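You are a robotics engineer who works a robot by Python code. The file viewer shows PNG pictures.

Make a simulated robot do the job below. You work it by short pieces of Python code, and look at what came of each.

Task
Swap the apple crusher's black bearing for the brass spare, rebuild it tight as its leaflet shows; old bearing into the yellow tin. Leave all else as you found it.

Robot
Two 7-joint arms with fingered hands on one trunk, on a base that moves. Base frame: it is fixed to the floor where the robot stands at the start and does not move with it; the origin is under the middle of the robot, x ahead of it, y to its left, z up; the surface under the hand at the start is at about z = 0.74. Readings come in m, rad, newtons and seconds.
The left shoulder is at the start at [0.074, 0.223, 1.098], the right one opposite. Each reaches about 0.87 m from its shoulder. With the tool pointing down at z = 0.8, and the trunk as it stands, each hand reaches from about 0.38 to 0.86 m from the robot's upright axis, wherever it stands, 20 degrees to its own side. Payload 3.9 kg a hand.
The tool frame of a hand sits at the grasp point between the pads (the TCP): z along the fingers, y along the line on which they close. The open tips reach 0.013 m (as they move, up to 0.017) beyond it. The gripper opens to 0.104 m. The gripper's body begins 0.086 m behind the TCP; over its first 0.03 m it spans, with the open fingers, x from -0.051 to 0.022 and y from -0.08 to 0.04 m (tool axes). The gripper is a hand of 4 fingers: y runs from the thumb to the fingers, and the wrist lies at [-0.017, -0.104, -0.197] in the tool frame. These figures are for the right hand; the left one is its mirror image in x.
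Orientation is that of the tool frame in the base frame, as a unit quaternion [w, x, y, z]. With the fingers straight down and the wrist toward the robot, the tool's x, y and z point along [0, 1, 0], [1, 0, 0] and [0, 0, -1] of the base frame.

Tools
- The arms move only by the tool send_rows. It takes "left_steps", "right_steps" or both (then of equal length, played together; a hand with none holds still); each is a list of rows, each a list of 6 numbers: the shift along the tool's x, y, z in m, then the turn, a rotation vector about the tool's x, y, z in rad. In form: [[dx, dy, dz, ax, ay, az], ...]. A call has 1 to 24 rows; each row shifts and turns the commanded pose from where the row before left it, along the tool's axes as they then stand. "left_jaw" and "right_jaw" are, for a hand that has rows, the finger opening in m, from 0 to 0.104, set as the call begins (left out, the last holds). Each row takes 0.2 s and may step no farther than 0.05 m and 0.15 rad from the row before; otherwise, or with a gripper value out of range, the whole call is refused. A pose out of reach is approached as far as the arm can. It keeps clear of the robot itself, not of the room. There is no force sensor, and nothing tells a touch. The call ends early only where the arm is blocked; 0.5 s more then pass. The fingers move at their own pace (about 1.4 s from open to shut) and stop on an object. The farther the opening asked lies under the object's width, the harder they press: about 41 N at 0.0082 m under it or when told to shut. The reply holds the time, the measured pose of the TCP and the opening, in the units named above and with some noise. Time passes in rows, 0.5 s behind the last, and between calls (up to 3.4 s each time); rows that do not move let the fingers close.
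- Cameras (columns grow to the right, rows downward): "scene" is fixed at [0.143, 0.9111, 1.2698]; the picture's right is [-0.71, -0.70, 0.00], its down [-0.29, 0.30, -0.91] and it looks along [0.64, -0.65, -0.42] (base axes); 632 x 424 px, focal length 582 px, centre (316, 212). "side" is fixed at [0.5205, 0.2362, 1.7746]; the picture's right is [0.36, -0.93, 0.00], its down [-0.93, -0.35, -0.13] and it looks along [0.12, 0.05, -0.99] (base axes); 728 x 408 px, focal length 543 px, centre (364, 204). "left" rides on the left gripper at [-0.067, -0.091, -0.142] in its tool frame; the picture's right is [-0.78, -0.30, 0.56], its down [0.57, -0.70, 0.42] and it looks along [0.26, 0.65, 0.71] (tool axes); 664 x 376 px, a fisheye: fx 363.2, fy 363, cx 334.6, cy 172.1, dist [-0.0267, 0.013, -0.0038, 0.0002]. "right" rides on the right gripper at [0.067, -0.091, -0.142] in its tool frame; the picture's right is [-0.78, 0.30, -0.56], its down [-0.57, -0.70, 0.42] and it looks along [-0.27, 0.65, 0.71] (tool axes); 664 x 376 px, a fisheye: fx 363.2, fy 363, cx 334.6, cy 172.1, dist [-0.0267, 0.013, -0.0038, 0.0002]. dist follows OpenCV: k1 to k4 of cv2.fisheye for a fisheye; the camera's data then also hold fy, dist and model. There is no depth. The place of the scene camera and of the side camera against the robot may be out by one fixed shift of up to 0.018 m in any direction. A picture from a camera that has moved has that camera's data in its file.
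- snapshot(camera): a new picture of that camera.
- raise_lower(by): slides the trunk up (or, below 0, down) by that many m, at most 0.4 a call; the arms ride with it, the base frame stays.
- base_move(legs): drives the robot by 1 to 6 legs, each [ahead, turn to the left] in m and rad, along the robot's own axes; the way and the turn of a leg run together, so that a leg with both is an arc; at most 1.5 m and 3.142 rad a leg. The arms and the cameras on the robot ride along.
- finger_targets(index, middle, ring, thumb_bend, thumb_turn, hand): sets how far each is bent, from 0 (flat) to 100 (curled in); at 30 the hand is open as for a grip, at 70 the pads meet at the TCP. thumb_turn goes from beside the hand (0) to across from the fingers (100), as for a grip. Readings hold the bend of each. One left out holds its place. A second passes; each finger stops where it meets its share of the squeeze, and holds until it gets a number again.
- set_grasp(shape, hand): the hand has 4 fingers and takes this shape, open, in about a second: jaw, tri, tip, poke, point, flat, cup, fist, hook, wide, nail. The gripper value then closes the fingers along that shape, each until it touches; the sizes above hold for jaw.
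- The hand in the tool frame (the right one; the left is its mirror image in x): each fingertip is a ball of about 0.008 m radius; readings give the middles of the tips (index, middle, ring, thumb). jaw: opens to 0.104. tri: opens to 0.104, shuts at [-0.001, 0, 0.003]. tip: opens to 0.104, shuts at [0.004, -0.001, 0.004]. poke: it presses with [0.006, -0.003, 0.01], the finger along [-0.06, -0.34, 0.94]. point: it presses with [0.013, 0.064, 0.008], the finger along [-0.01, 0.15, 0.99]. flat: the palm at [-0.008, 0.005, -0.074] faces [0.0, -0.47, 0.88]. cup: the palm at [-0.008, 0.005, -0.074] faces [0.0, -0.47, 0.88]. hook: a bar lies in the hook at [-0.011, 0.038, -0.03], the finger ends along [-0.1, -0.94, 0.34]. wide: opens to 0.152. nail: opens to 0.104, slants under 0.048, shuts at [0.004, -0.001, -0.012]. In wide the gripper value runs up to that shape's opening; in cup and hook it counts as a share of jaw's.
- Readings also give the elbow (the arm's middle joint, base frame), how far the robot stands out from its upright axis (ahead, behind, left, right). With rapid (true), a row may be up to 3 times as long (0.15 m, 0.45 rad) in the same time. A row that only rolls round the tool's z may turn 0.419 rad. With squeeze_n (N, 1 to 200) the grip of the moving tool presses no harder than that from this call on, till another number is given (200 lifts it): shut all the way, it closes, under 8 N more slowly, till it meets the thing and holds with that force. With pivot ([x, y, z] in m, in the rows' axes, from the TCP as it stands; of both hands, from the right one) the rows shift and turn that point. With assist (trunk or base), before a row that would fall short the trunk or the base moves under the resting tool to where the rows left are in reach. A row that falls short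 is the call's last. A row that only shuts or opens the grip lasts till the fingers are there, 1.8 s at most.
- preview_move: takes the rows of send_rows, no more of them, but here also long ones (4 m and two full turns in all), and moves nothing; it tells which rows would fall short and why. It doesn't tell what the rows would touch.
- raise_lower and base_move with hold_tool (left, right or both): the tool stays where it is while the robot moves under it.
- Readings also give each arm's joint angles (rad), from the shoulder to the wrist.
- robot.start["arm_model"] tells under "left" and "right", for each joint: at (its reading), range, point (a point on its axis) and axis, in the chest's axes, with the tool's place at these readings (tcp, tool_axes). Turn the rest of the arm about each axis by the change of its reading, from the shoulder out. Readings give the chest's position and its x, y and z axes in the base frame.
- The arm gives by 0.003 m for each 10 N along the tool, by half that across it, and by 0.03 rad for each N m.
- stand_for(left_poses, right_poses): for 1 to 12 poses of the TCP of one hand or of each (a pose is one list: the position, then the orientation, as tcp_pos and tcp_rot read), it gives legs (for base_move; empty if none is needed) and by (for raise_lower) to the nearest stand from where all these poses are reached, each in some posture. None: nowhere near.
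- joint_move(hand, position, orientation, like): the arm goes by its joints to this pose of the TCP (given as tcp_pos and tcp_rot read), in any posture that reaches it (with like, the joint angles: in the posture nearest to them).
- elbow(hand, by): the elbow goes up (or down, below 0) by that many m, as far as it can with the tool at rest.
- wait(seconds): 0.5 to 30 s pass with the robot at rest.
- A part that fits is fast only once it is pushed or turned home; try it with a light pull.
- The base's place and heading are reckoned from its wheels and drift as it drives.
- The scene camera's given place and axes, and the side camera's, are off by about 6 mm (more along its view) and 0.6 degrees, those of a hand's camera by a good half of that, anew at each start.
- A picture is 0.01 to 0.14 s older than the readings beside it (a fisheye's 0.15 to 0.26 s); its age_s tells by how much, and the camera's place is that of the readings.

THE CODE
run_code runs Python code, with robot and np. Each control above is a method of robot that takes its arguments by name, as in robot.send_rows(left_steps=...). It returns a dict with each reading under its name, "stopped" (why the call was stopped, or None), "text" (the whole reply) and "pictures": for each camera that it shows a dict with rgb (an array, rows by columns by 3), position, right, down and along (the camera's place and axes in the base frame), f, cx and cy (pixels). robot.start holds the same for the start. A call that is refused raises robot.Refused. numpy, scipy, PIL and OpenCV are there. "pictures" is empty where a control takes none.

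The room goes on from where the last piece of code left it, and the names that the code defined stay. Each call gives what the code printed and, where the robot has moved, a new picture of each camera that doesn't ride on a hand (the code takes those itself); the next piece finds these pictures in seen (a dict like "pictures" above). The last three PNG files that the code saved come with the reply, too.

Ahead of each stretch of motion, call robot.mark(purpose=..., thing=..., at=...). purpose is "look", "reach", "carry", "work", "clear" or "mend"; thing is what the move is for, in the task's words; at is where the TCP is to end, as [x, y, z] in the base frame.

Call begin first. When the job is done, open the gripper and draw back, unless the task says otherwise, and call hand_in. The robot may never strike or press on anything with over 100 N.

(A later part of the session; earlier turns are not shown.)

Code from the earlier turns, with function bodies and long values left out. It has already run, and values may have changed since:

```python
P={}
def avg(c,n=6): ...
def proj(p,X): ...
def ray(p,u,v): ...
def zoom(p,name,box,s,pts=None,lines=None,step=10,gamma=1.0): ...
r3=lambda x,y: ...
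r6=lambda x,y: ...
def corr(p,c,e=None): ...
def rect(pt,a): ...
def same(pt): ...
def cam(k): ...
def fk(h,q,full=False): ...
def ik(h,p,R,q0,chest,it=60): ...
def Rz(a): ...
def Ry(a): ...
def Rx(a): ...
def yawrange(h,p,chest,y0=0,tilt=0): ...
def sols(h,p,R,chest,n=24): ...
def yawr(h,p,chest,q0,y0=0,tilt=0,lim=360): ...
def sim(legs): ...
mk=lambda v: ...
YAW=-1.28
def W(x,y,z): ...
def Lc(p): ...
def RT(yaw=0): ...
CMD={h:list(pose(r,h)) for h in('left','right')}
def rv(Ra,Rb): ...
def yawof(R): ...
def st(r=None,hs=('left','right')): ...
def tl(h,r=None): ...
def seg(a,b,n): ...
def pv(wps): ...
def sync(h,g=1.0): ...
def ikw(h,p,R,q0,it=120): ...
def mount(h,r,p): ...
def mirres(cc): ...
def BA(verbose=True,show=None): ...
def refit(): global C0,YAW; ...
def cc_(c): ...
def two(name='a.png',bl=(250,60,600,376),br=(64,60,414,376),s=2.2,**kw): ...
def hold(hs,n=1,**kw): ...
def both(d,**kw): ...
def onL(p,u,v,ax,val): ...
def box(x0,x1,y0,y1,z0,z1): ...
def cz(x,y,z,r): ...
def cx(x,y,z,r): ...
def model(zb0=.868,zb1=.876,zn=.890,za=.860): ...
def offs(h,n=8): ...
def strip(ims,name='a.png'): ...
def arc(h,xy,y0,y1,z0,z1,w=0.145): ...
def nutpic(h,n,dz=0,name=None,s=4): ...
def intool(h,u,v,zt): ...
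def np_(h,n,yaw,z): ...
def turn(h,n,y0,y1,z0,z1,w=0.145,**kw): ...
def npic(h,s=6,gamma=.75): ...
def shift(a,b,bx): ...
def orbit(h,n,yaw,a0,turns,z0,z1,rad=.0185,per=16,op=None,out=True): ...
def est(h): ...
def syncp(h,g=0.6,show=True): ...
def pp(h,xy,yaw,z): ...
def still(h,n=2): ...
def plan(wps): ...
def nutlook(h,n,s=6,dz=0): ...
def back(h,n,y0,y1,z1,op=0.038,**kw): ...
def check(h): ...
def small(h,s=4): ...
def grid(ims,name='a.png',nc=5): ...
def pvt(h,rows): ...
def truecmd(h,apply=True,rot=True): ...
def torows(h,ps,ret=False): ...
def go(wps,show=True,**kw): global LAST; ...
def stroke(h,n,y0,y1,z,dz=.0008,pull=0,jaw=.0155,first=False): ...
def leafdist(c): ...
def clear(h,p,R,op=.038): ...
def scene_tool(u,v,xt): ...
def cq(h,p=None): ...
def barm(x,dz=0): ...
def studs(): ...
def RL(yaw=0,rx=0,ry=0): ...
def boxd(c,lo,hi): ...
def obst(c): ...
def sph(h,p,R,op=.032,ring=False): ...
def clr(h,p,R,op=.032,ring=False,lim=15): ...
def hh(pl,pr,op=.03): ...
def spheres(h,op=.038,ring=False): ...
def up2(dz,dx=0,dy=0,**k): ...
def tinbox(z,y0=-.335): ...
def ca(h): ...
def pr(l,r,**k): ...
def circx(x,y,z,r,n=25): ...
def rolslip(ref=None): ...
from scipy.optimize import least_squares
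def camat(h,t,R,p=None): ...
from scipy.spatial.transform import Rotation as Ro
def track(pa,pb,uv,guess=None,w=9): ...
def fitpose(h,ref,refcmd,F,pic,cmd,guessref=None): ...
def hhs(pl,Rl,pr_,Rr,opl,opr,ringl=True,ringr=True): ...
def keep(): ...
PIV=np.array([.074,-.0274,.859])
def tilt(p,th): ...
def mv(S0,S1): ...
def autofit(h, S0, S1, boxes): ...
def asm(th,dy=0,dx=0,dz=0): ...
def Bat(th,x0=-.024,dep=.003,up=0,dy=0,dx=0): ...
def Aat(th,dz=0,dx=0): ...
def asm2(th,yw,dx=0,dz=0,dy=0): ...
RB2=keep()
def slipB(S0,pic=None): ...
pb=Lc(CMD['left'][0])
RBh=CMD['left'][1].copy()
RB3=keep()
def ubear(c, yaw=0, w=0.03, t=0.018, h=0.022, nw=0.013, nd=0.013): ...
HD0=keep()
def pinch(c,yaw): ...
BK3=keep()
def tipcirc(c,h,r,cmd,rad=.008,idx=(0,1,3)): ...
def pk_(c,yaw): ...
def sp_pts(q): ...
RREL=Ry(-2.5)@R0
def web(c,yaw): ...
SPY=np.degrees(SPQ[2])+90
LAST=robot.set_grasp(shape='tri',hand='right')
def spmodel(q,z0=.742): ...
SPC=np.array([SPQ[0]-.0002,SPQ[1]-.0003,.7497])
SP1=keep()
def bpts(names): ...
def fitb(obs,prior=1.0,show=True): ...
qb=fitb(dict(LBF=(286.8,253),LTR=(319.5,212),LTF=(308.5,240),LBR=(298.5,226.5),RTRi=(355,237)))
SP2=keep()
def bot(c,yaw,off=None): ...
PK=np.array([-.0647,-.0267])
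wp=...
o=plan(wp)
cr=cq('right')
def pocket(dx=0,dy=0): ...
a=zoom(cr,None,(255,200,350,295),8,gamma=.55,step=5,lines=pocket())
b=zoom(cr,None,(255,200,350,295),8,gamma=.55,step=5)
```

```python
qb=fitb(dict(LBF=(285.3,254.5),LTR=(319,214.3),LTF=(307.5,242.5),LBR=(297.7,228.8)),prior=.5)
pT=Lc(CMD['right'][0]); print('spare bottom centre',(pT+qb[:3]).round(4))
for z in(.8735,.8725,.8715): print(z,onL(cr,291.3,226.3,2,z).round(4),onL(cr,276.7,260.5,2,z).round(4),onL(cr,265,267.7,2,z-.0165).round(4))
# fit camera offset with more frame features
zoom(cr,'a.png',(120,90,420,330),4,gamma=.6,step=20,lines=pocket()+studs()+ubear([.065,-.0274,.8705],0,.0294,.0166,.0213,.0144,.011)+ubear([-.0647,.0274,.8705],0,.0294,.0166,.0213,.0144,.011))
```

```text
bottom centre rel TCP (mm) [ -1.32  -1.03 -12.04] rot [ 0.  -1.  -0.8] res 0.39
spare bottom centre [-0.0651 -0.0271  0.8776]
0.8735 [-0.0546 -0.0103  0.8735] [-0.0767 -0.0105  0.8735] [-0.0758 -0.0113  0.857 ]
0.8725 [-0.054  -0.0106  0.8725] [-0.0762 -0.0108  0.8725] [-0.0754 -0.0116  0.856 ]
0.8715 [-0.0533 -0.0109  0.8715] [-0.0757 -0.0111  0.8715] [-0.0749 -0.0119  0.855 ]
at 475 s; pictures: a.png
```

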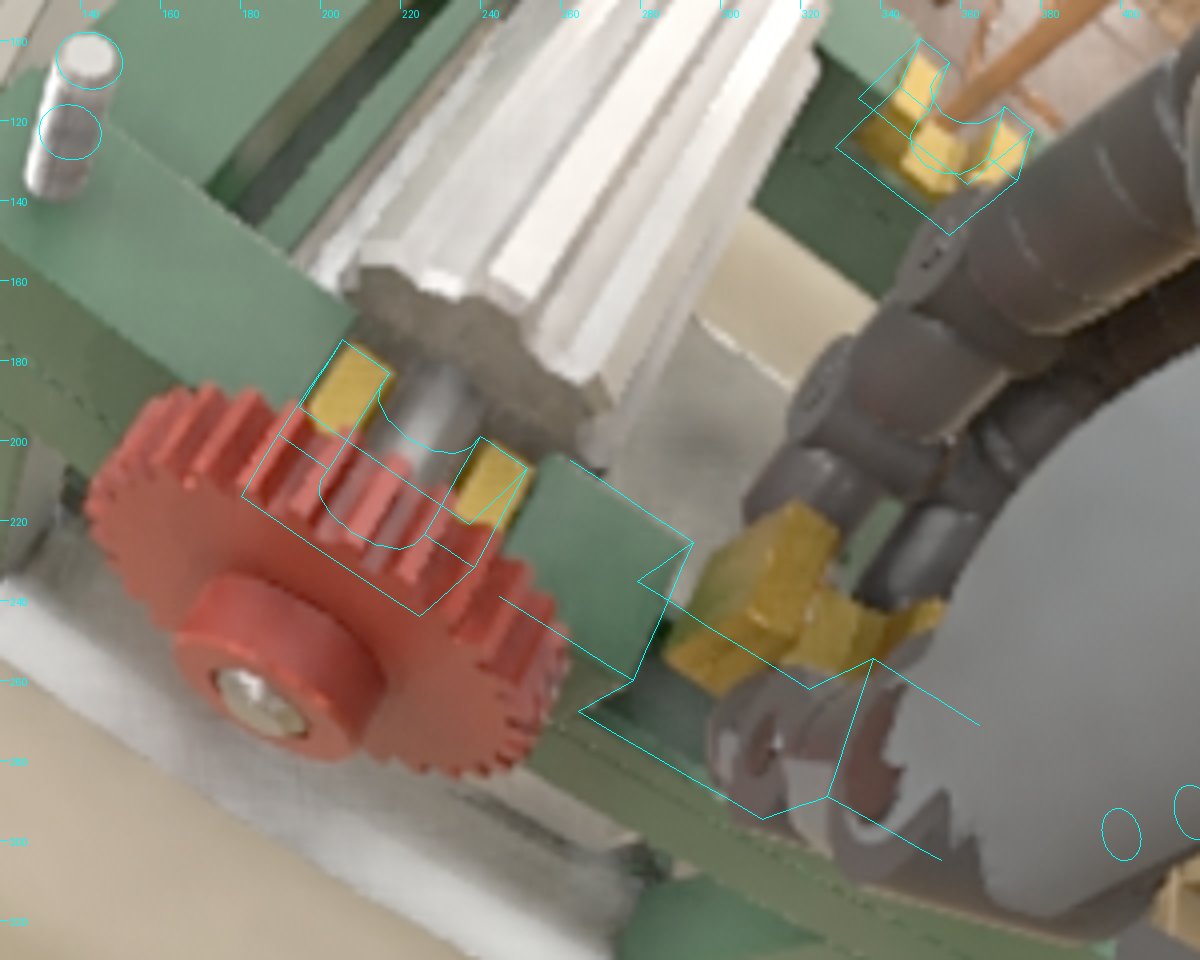

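```python
pT=Lc(CMD['right'][0])+[.0005,.0005,0]
go([dict(right=(W(*(pT+[0,0,-.003])),None),n=1),dict(right=(W(*(pT+[0,0,-.012])),None),n=5),still('right',2)])
print(LAST['right_fingertips'])
for c in ['right','scene']: P[c]=avg(c,5)
SP4=keep(); cr=cq('right')
a=zoom(cr,None,(255,195,350,290),8,gamma=.55,step=5,lines=pocket()); b=zoom(cr,None,(255,195,350,290),8,gamma=.55,step=5); strip([a,b],'a.png')
zoom(P['scene'],'b.png',(375,160,435,220),13,gamma=.5,step=5)
```

```text
t=477.0 right L=[-0.0642 -0.0268  0.8785] yaw=0.1 err(mm,L)=[-1.  -1.2  0.8] rot(deg)=[-0.4 -0.   0.1] op=0.0146 bend=[66.0, 66.0, 100.0, 64.0, 100.0] q=[ 0.58  0.58 -1.19  1.88  0.06 -1.35  1.38]
[[0.008, 0.0138, 0.0033], [-0.0115, 0.0145, 0.003], [-0.0302, -0.0059, -0.0639], [-0.001, -0.0163, 0.0023]]
at 477 s; pictures: scene, side, a.png, b.png
```

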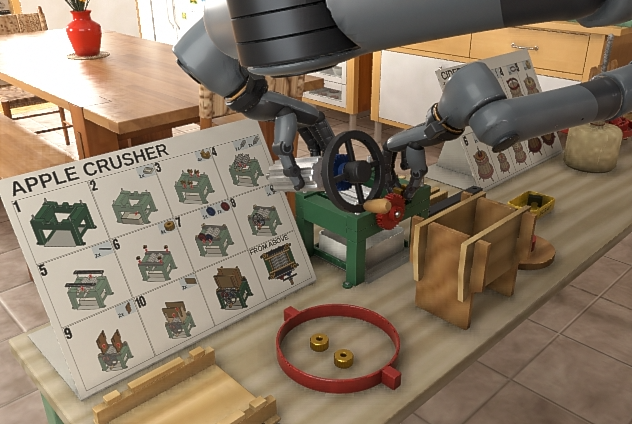

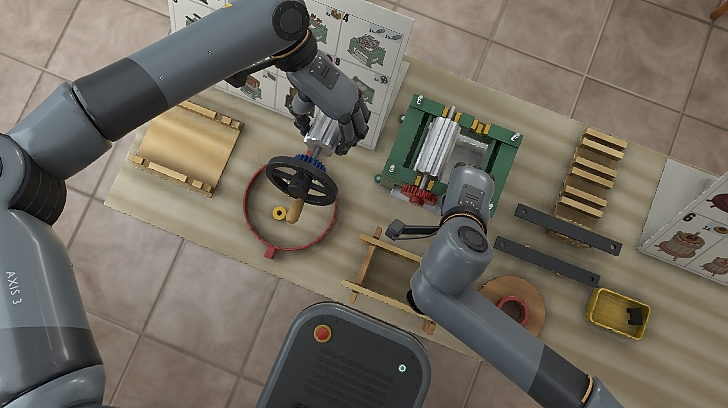

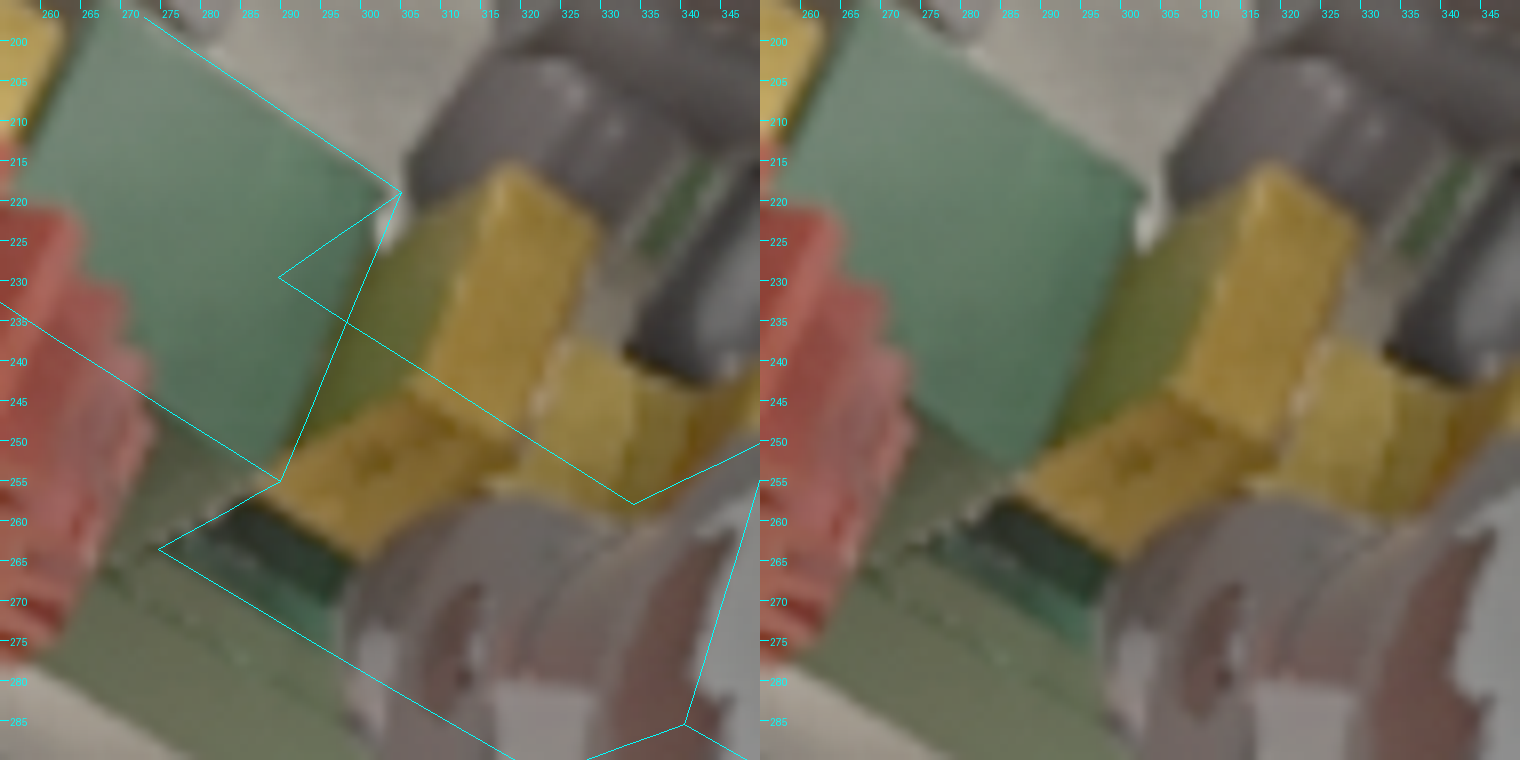

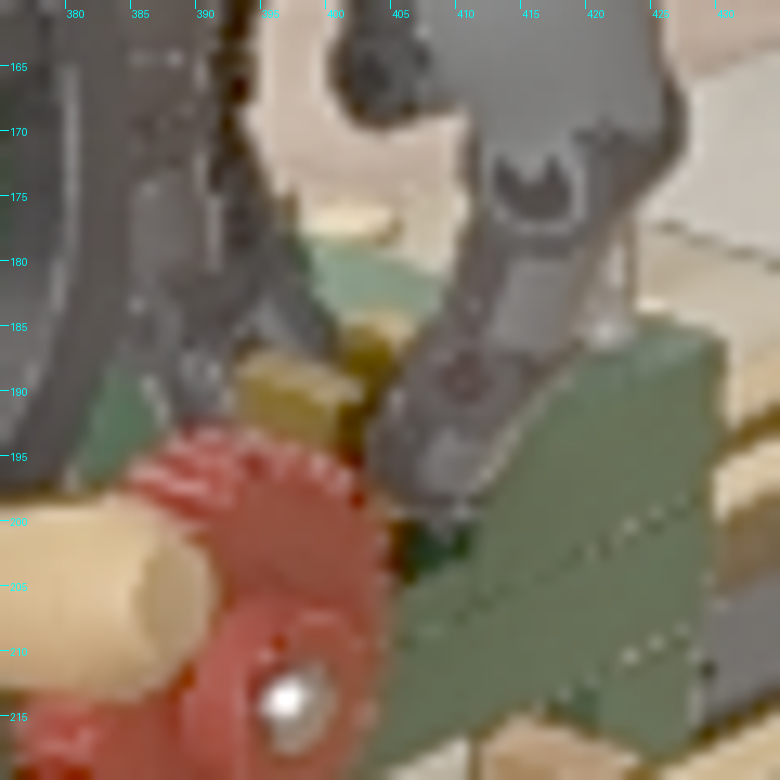

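```python
go([dict(right=(W(*(pT+[0,0,-.019])),None),n=3),dict(right=(W(*(pT+[0,0,-.0242])),None),n=4),still('right',2)])
print(LAST['right_fingertips'],Lc(CMD['right'][0]))
for c in ['right','scene']: P[c]=avg(c,5)
SP5=keep(); cr=cq('right')
a=zoom(cr,None,(265,195,360,290),8,gamma=.55,step=5,lines=pocket()); b=zoom(SP4['P']['right'],None,(265,195,360,290),8,gamma=.55,step=5); strip([a,b],'a.png')
print(shift(SP4['P']['right'],P['right'],(312,218,345,256)))
```

```text
t=479.3 right L=[-0.0638 -0.0267  0.8664] yaw=0.1 err(mm,L)=[-0.6 -1.1  0.9] rot(deg)=[-0.4 -0.   0.1] op=0.0139 bend=[66.0, 66.0, 100.0, 65.0, 100.0] q=[ 0.58  0.57 -1.21  1.85  0.05 -1.32  1.4 ]
[[0.008, 0.0138, 0.0033], [-0.0115, 0.0145, 0.003], [-0.0302, -0.0059, -0.0639], [-0.0005, -0.0153, 0.0031]] [-0.0633 -0.0255  0.8655]
(array([ 0.98, -0.71]), 0.71)
at 479 s; pictures: scene, side, a.png
```

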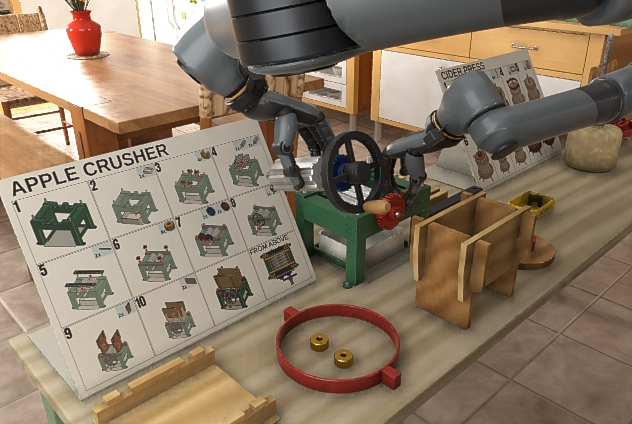

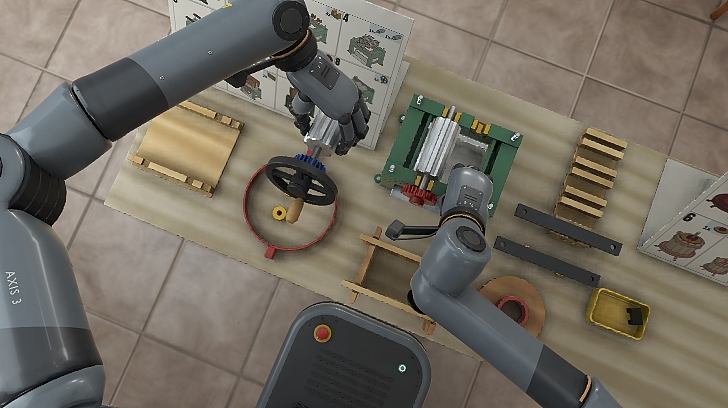

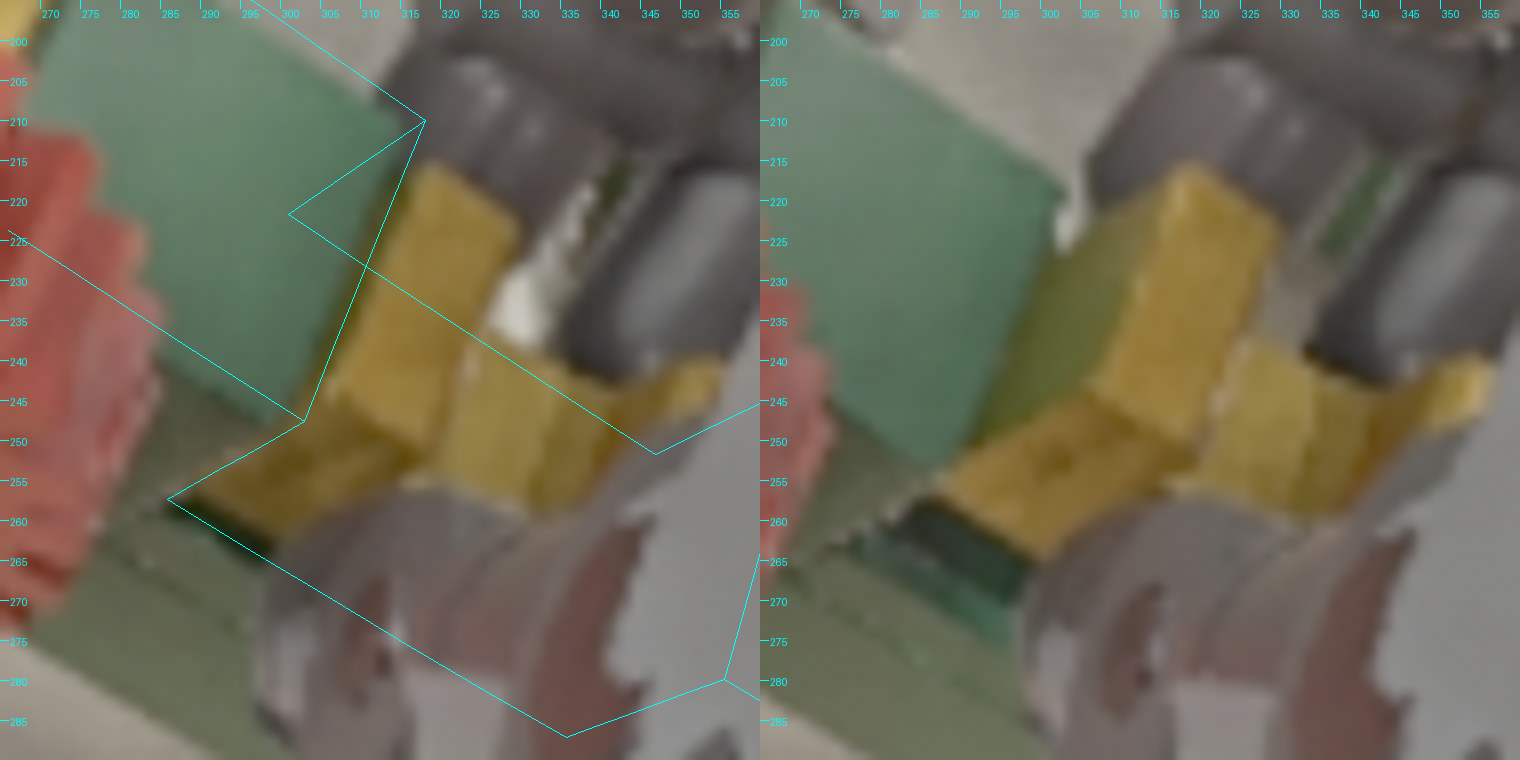

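```python
go([dict(right=(W(*(pT+[0,0,-.0254])),None),n=2)])
hold(['right'],1,right_jaw=.026,show=False); hold(['right'],1)
for c in ['right','scene']: P[c]=avg(c,5)
SP6=keep(); cr=cq('right')
a=zoom(cr,None,(265,195,360,290),8,gamma=.55,step=5,lines=pocket()); b=zoom(BK3['P']['right'],None,(265,195,360,290),8,gamma=.45,step=5); strip([a,b],'a.png')
zoom(P['scene'],'b.png',(375,160,435,220),13,gamma=.5,step=5)
```

```text
t=480.2 right L=[-0.063  -0.0257  0.8657] yaw=0.2 err(mm,L)=[ 0.2 -0.2  1.4] rot(deg)=[-0.4 -0.   0.1] op=0.0139 bend=[66.0, 66.0, 100.0, 65.0, 100.0] q=[ 0.58  0.57 -1.22  1.84  0.04 -1.32  1.4 ]
t=482.4 right L=[-0.0629 -0.0251  0.8651] yaw=0.2 err(mm,L)=[0.4 0.4 0.8] rot(deg)=[-0.4 -0.   0.1] op=0.0267 bend=[61.0, 60.0, 95.0, 60.0, 100.0] q=[ 0.58  0.57 -1.22  1.84  0.04 -1.32  1.4 ]
at 482 s; pictures: scene, side, a.png, b.png
```

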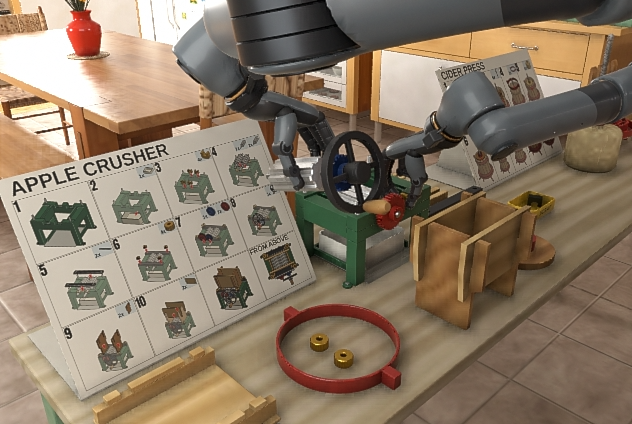

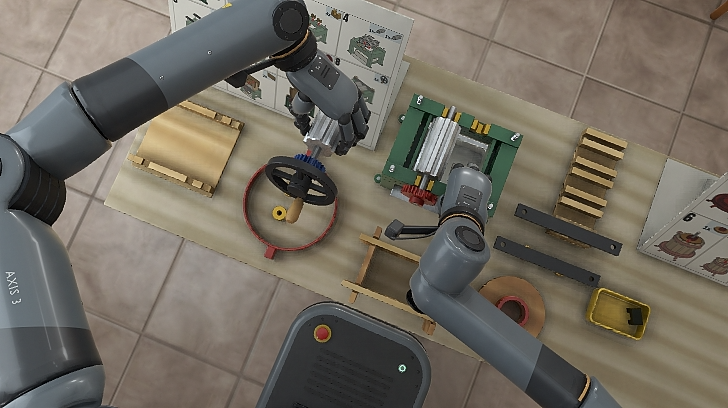

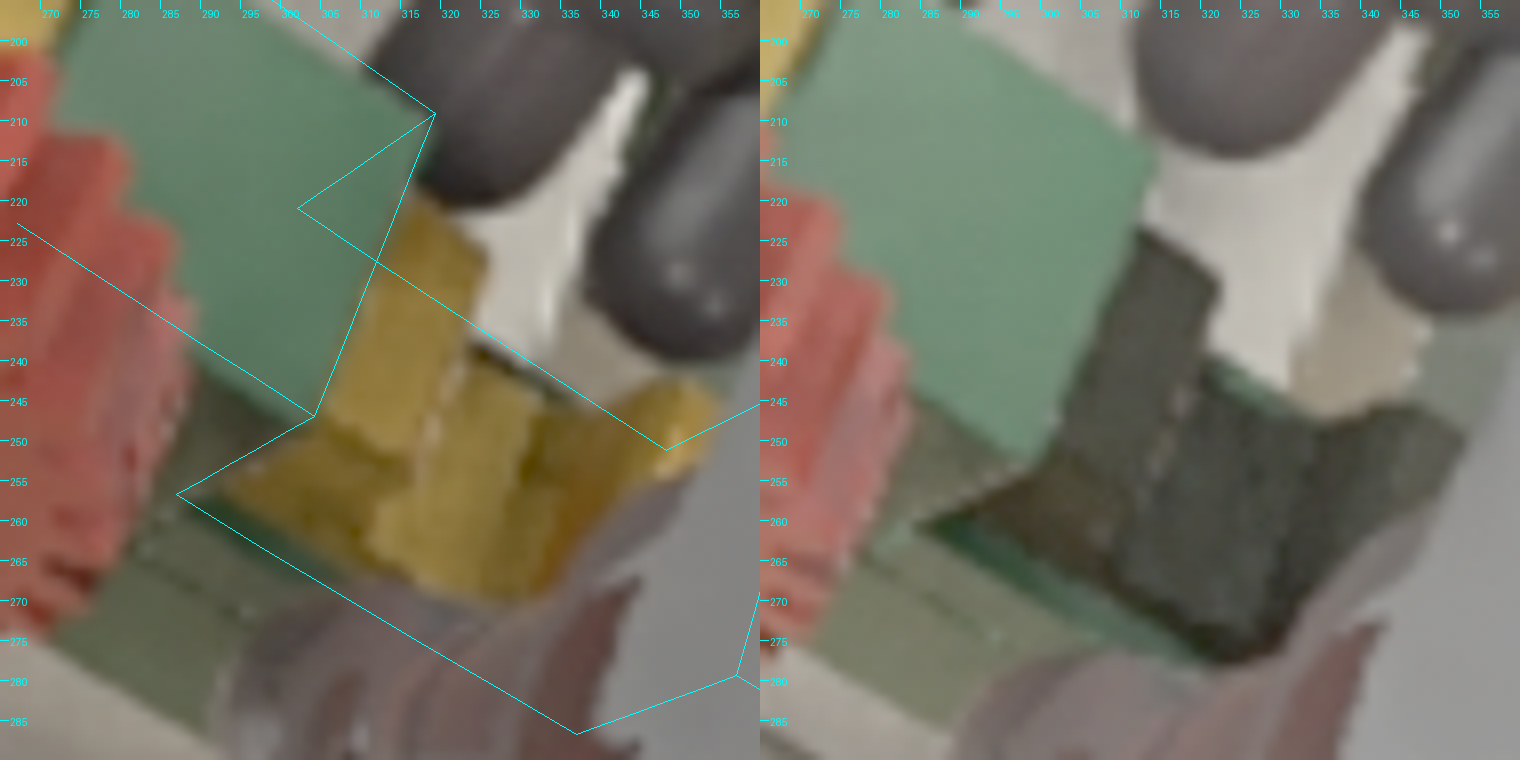

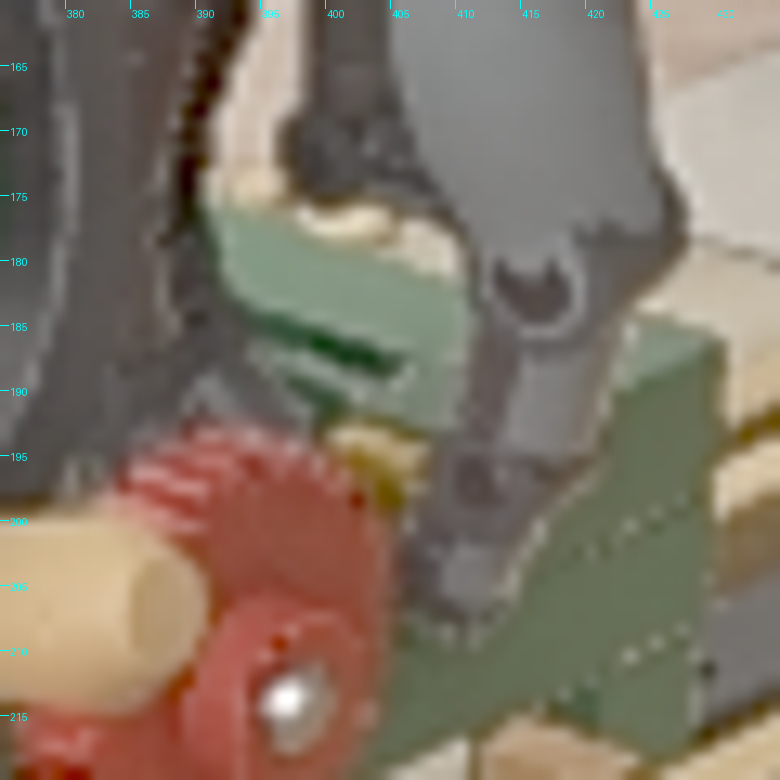

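```python
robot.mark(purpose='clear',thing='brass spare',at=list(W(-.125,-.16,1.0)))
go([dict(right=(W(-.0633,-.0265,.885),None),v=.01),dict(right=(W(-.063,-.031,.915),RL(0)),v=.016),still('right',1)],right_jaw=.034,squeeze_n=200)
for c in ['right','scene','left']: P[c]=avg(c,5)
SP7=keep(); cr=cq('right')
strip([zoom(S['P']['right'],None,(235,220,320,305),9,gamma=.5) for S in(HD0,SP7)],'a.png')
strip([zoom(S['P']['scene'],None,(385,175,430,215),16,gamma=.5,step=5) for S in(HD0,SP7)],'b.png')
strip([zoom(S['P']['left'],None,(180,20,600,350),1.85,gamma=.6,step=20) for S in(RB2,SP7)],'c.png')
```

```text
t=484.1 right L=[-0.0621 -0.0286  0.9156] yaw=-0.0 err(mm,L)=[0.9 2.4 0.6] rot(deg)=[ 0.1 -0.2 -0. ] op=0.0334 bend=[58.0, 57.0, 95.0, 59.0, 100.0] q=[ 0.62  0.61 -1.14  1.96  0.18 -1.44  1.34]
at 484 s; pictures: scene, side, a.png, b.png, c.png
```

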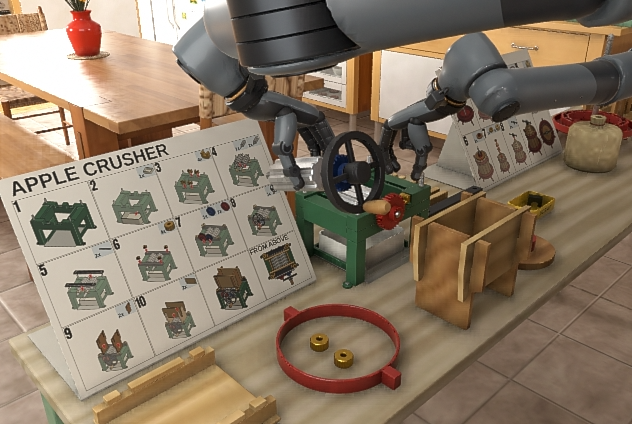

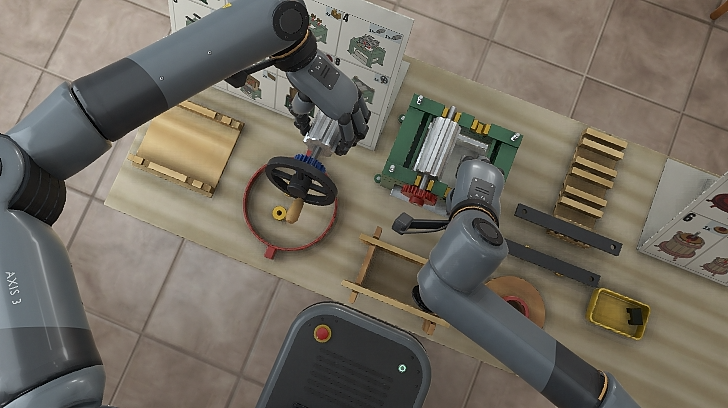

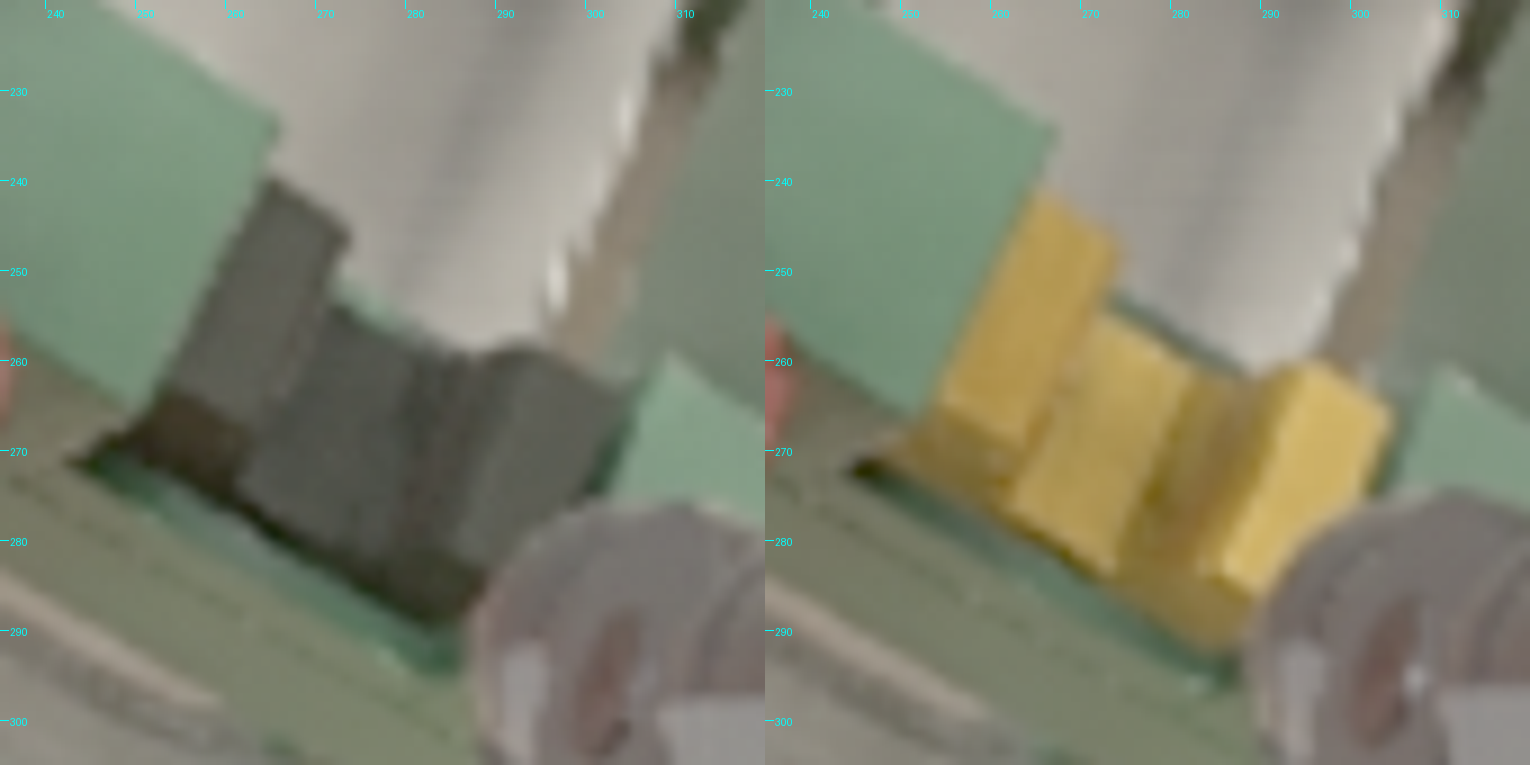

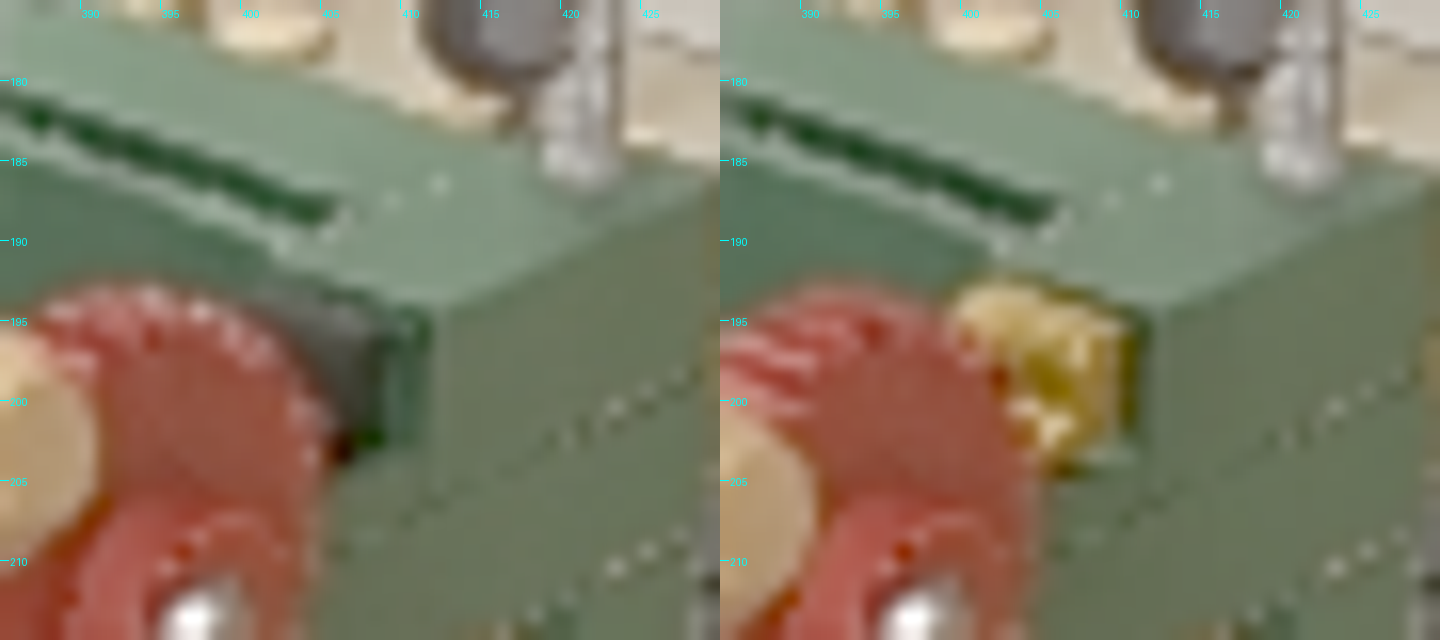

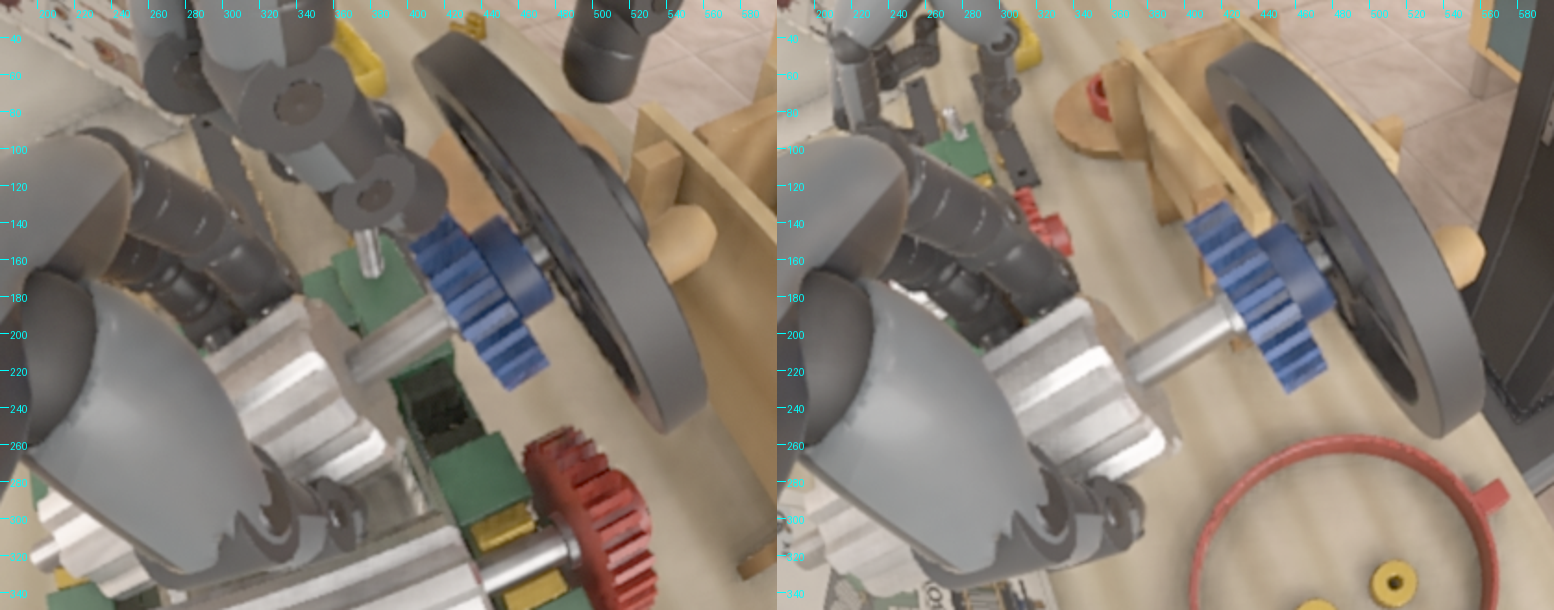

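```python
grid([zoom(S['P']['left'],None,(185,270,285,355),5,gamma=g,step=10) for S,g in((RB2,.8),(RB3,.8),(SP7,1.3))]+[zoom(S['P']['left'],None,(330,170,430,255),5,gamma=g,step=10) for S,g in((RB2,.8),(RB3,.8),(SP7,.9))],'a.png',3)
grid([zoom(S['P']['left'],None,(390,20,580,270),2.7,gamma=.7,step=20) for S in(RB2,RB3,SP7)],'b.png',3)
```

```text
at 484 s; pictures: a.png, b.png
```

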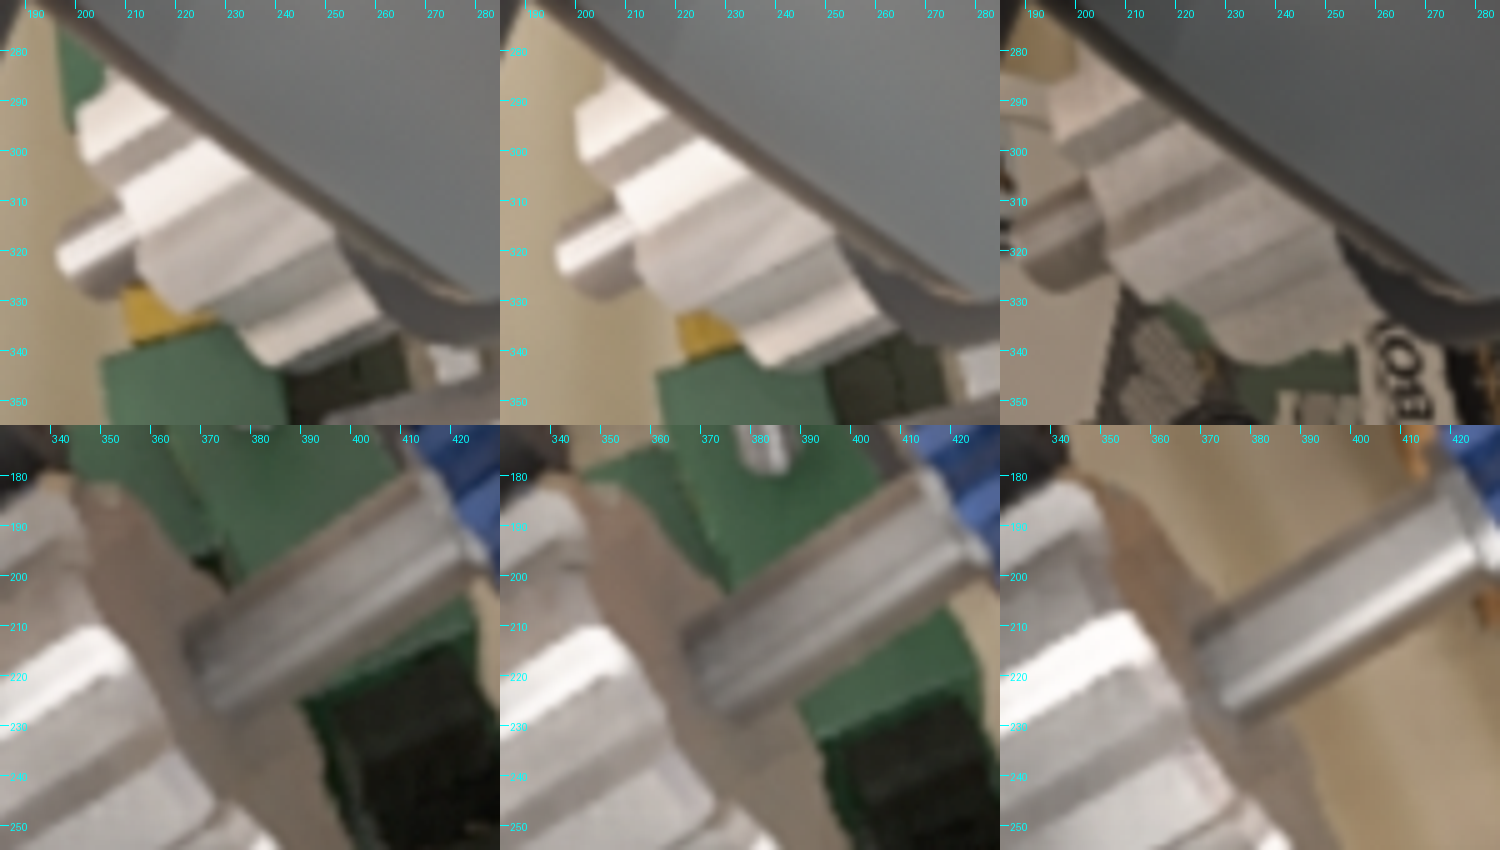

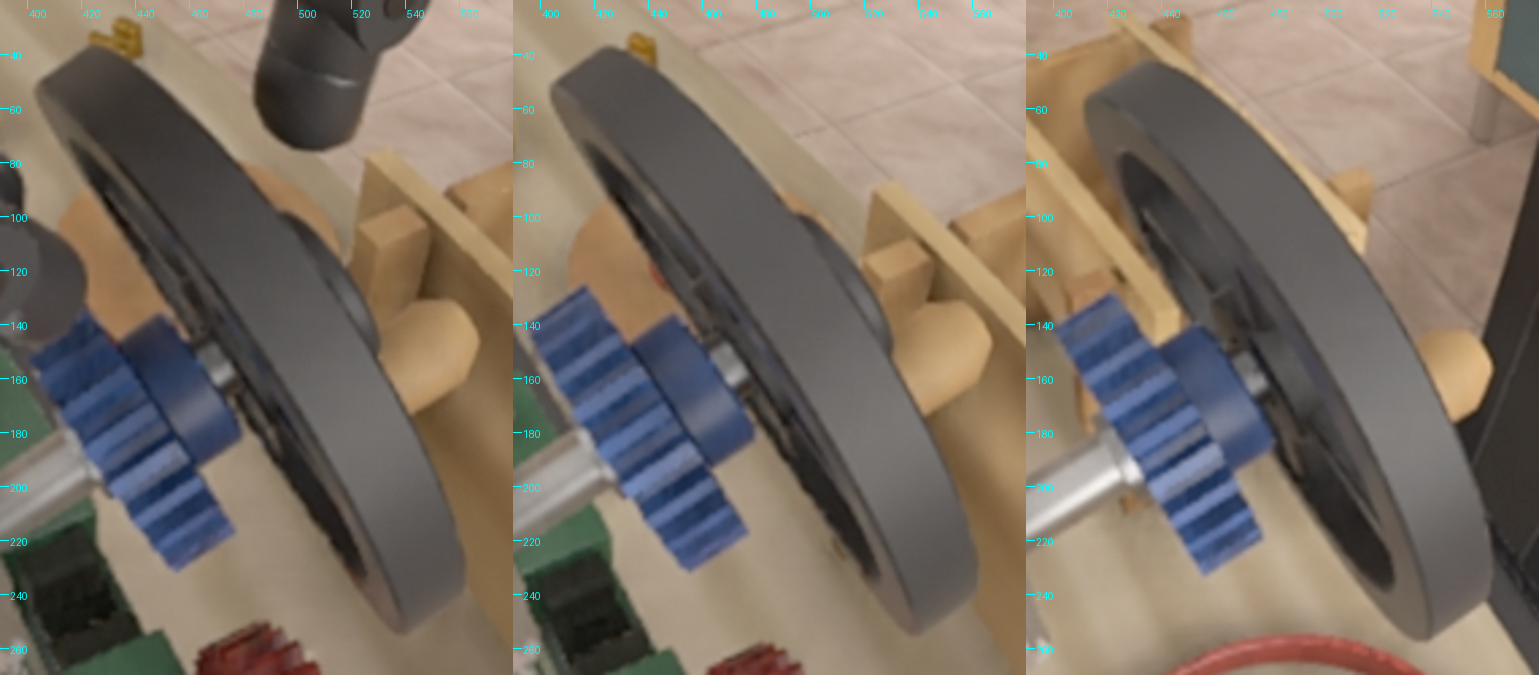

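```python
cB=camat('left',*RB3['cmd']['left']); 
def asmpt(x,r,t,th=21.5,dz=.0115): 
    return W(*(PIV+Ry(th)@(np.array([x,-.0274+r*np.cos(t),.865+(x-.065)*.01+r*np.sin(t)])-PIV)+[0,0,dz]))
FE=[((205,330),(197,328.5),.078,.006),((196,321),(188.5,320),.078,.006),((200.3,292),(195,290),.0505,.024),((212,320),(206.5,319),.0505,.024),((352,210.3),(355,207.3),-.049,.024),((345,184),(348,182),-.049,.024),((396.5,140.5),(400,142.5),-.079,.025),((417,125.5),(421,128.5),-.091,.025),((476.7,217),(477.5,218.5),-.091,.025),((455.5,231),(456,232.5),-.079,.025),((403.5,53),(411.5,58),-.1055,.054),((538,255),(537,257),-.1055,.054)]
X=[];U=[]
for a,b,x,r in FE:
    C=np.array([asmpt(x,r,t) for t in np.linspace(0,2*np.pi,120)]); d=np.linalg.norm(proj(cB,C)-a,axis=1)+300*np.linalg.norm(C-cB['position'],axis=1)*.1
    k=d.argmin(); X.append(cB['position']+ray(cB,*a)*np.linalg.norm(C[k]-cB['position'])); U.append(b)
X=np.array(X);U=np.array(U,float); G=RB3['cmd']['left'][0]
hd=W(*(PIV+Ry(21.5)@(np.array([-.156,-.0274-.003,.82])-PIV)+[0,0,.0115])); X=np.vstack([X,cB['position']+ray(cB,567,147)*np.linalg.norm(hd-cB['position'])]); U=np.vstack([U,[562,158]])
mvf=lambda q,X:G+(X-G)@Ro.from_rotvec(q[3:]).as_matrix().T+q[:3]
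s=least_squares(lambda q:np.r_[(proj(cB,mvf(q,X))-U).ravel(),q[:3]/.003],np.zeros(6)); QS=s.x
print((s.x[:3]*1000).round(1),np.degrees(s.x[3:]).round(1),np.abs(s.fun).max().round(1))
J=asmpt(.07,0,0); print('journal moved',((mvf(QS,J)-J)@Rz(YAW)*1000).round(1)); Wh=asmpt(-.1115,.05,np.pi/2); print('rim top moved',((mvf(QS,Wh)-Wh)@Rz(YAW)*1000).round(1))
```

```text
[-0.  -0.2 -0.3] [ 1.4 -3.8  0.2] 1.5
journal moved [2.1 1.  5.9]
rim top moved [-5.  -2.3 -4.4]
at 484 s; pictures: none, as the robot has not moved
```

```python
RB=Ro.from_rotvec(-QS[3:]).as_matrix()@RBh
robot.mark(purpose='carry',thing='drive roller',at=list(W(*pb)))
wp=[dict(left=(W(-.072,.18,.974),RB),right=(W(-.08,-.075,.95),RL(0)),n=3),
    dict(left=(W(-.05,.08,.976),None),right=(W(-.115,-.15,.985),RL(0)),v=.028),
    dict(left=(W(*(pb+[-.008,.015,.07])),None),right=(W(-.125,-.16,1.0),RL(0,0,-3)),v=.026),
    dict(left=(W(*(pb+[-.003,0,.045])),None),right=(None,None),v=.015),
    dict(left=(W(*(pb+[-.001,0,.016])),None),right=(None,None),v=.01),dict(left=(None,None),right=(None,None),n=2)]
pv(wp); o=plan(wp); print([hhs(*l,*r_,.04,.034)[0] for l,r_ in zip(o['left'],o['right'])])
go(wp)
for c in ['left','right','side','scene']: P[c]=avg(c,4)
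RC0=keep()
strip([zoom(S['P']['scene'],None,(315,120,455,225),5.5,gamma=.7) for S in(RB3,RC0)],'a.png')
strip([zoom(S['P']['left'],None,(180,260,290,370),7,gamma=.8) for S in(RB3,RC0)],'b.png')
strip([zoom(S['P']['right'],None,(40,20,300,220),3,gamma=.7,step=20) for S in(RB3,RC0)],'c.png')
```

```text
18 every row is in reach
left fingertips at the last pose, as now bent (base frame): [[0.729, 0.133, 0.917], [0.747, 0.133, 0.908], [0.768, 0.131, 0.902], [0.739, 0.191, 0.913]]
right fingertips at the last pose, as now bent (base frame): [[0.657, 0.04, 0.998], [0.658, 0.02, 0.999], [0.622, 0.002, 1.054], [0.607, 0.032, 0.996]]
[130, 146, 162, 166, 160, 153, 148, 130, 112, 97, 84, 83, 84, 88, 92, 97, 97, 97]
t=488.2 left L=[-0.0203 -0.0275  0.9164] yaw=-90.1 err(mm,L)=[0.1 0.4 0.4] rot(deg)=[ 0.  -0.1  0.1] op=0.037 bend=[54.0, 54.0, 54.0, 60.0, 100.0] q=[ 1.15  0.38 -1.1   0.9   2.01 -1.34 -0.89]
t=488.2 right L=[-0.1254 -0.1599  1.0007] yaw=-0.0 err(mm,L)=[-0.4  0.1  0.7] rot(deg)=[-0.1  0.  -0. ] op=0.0334 bend=[58.0, 57.0, 95.0, 59.0, 100.0] q=[ 0.35  1.11 -0.84  2.48  0.28 -1.41  1.28]
at 488 s; pictures: scene, side, a.png, b.png, c.png
```

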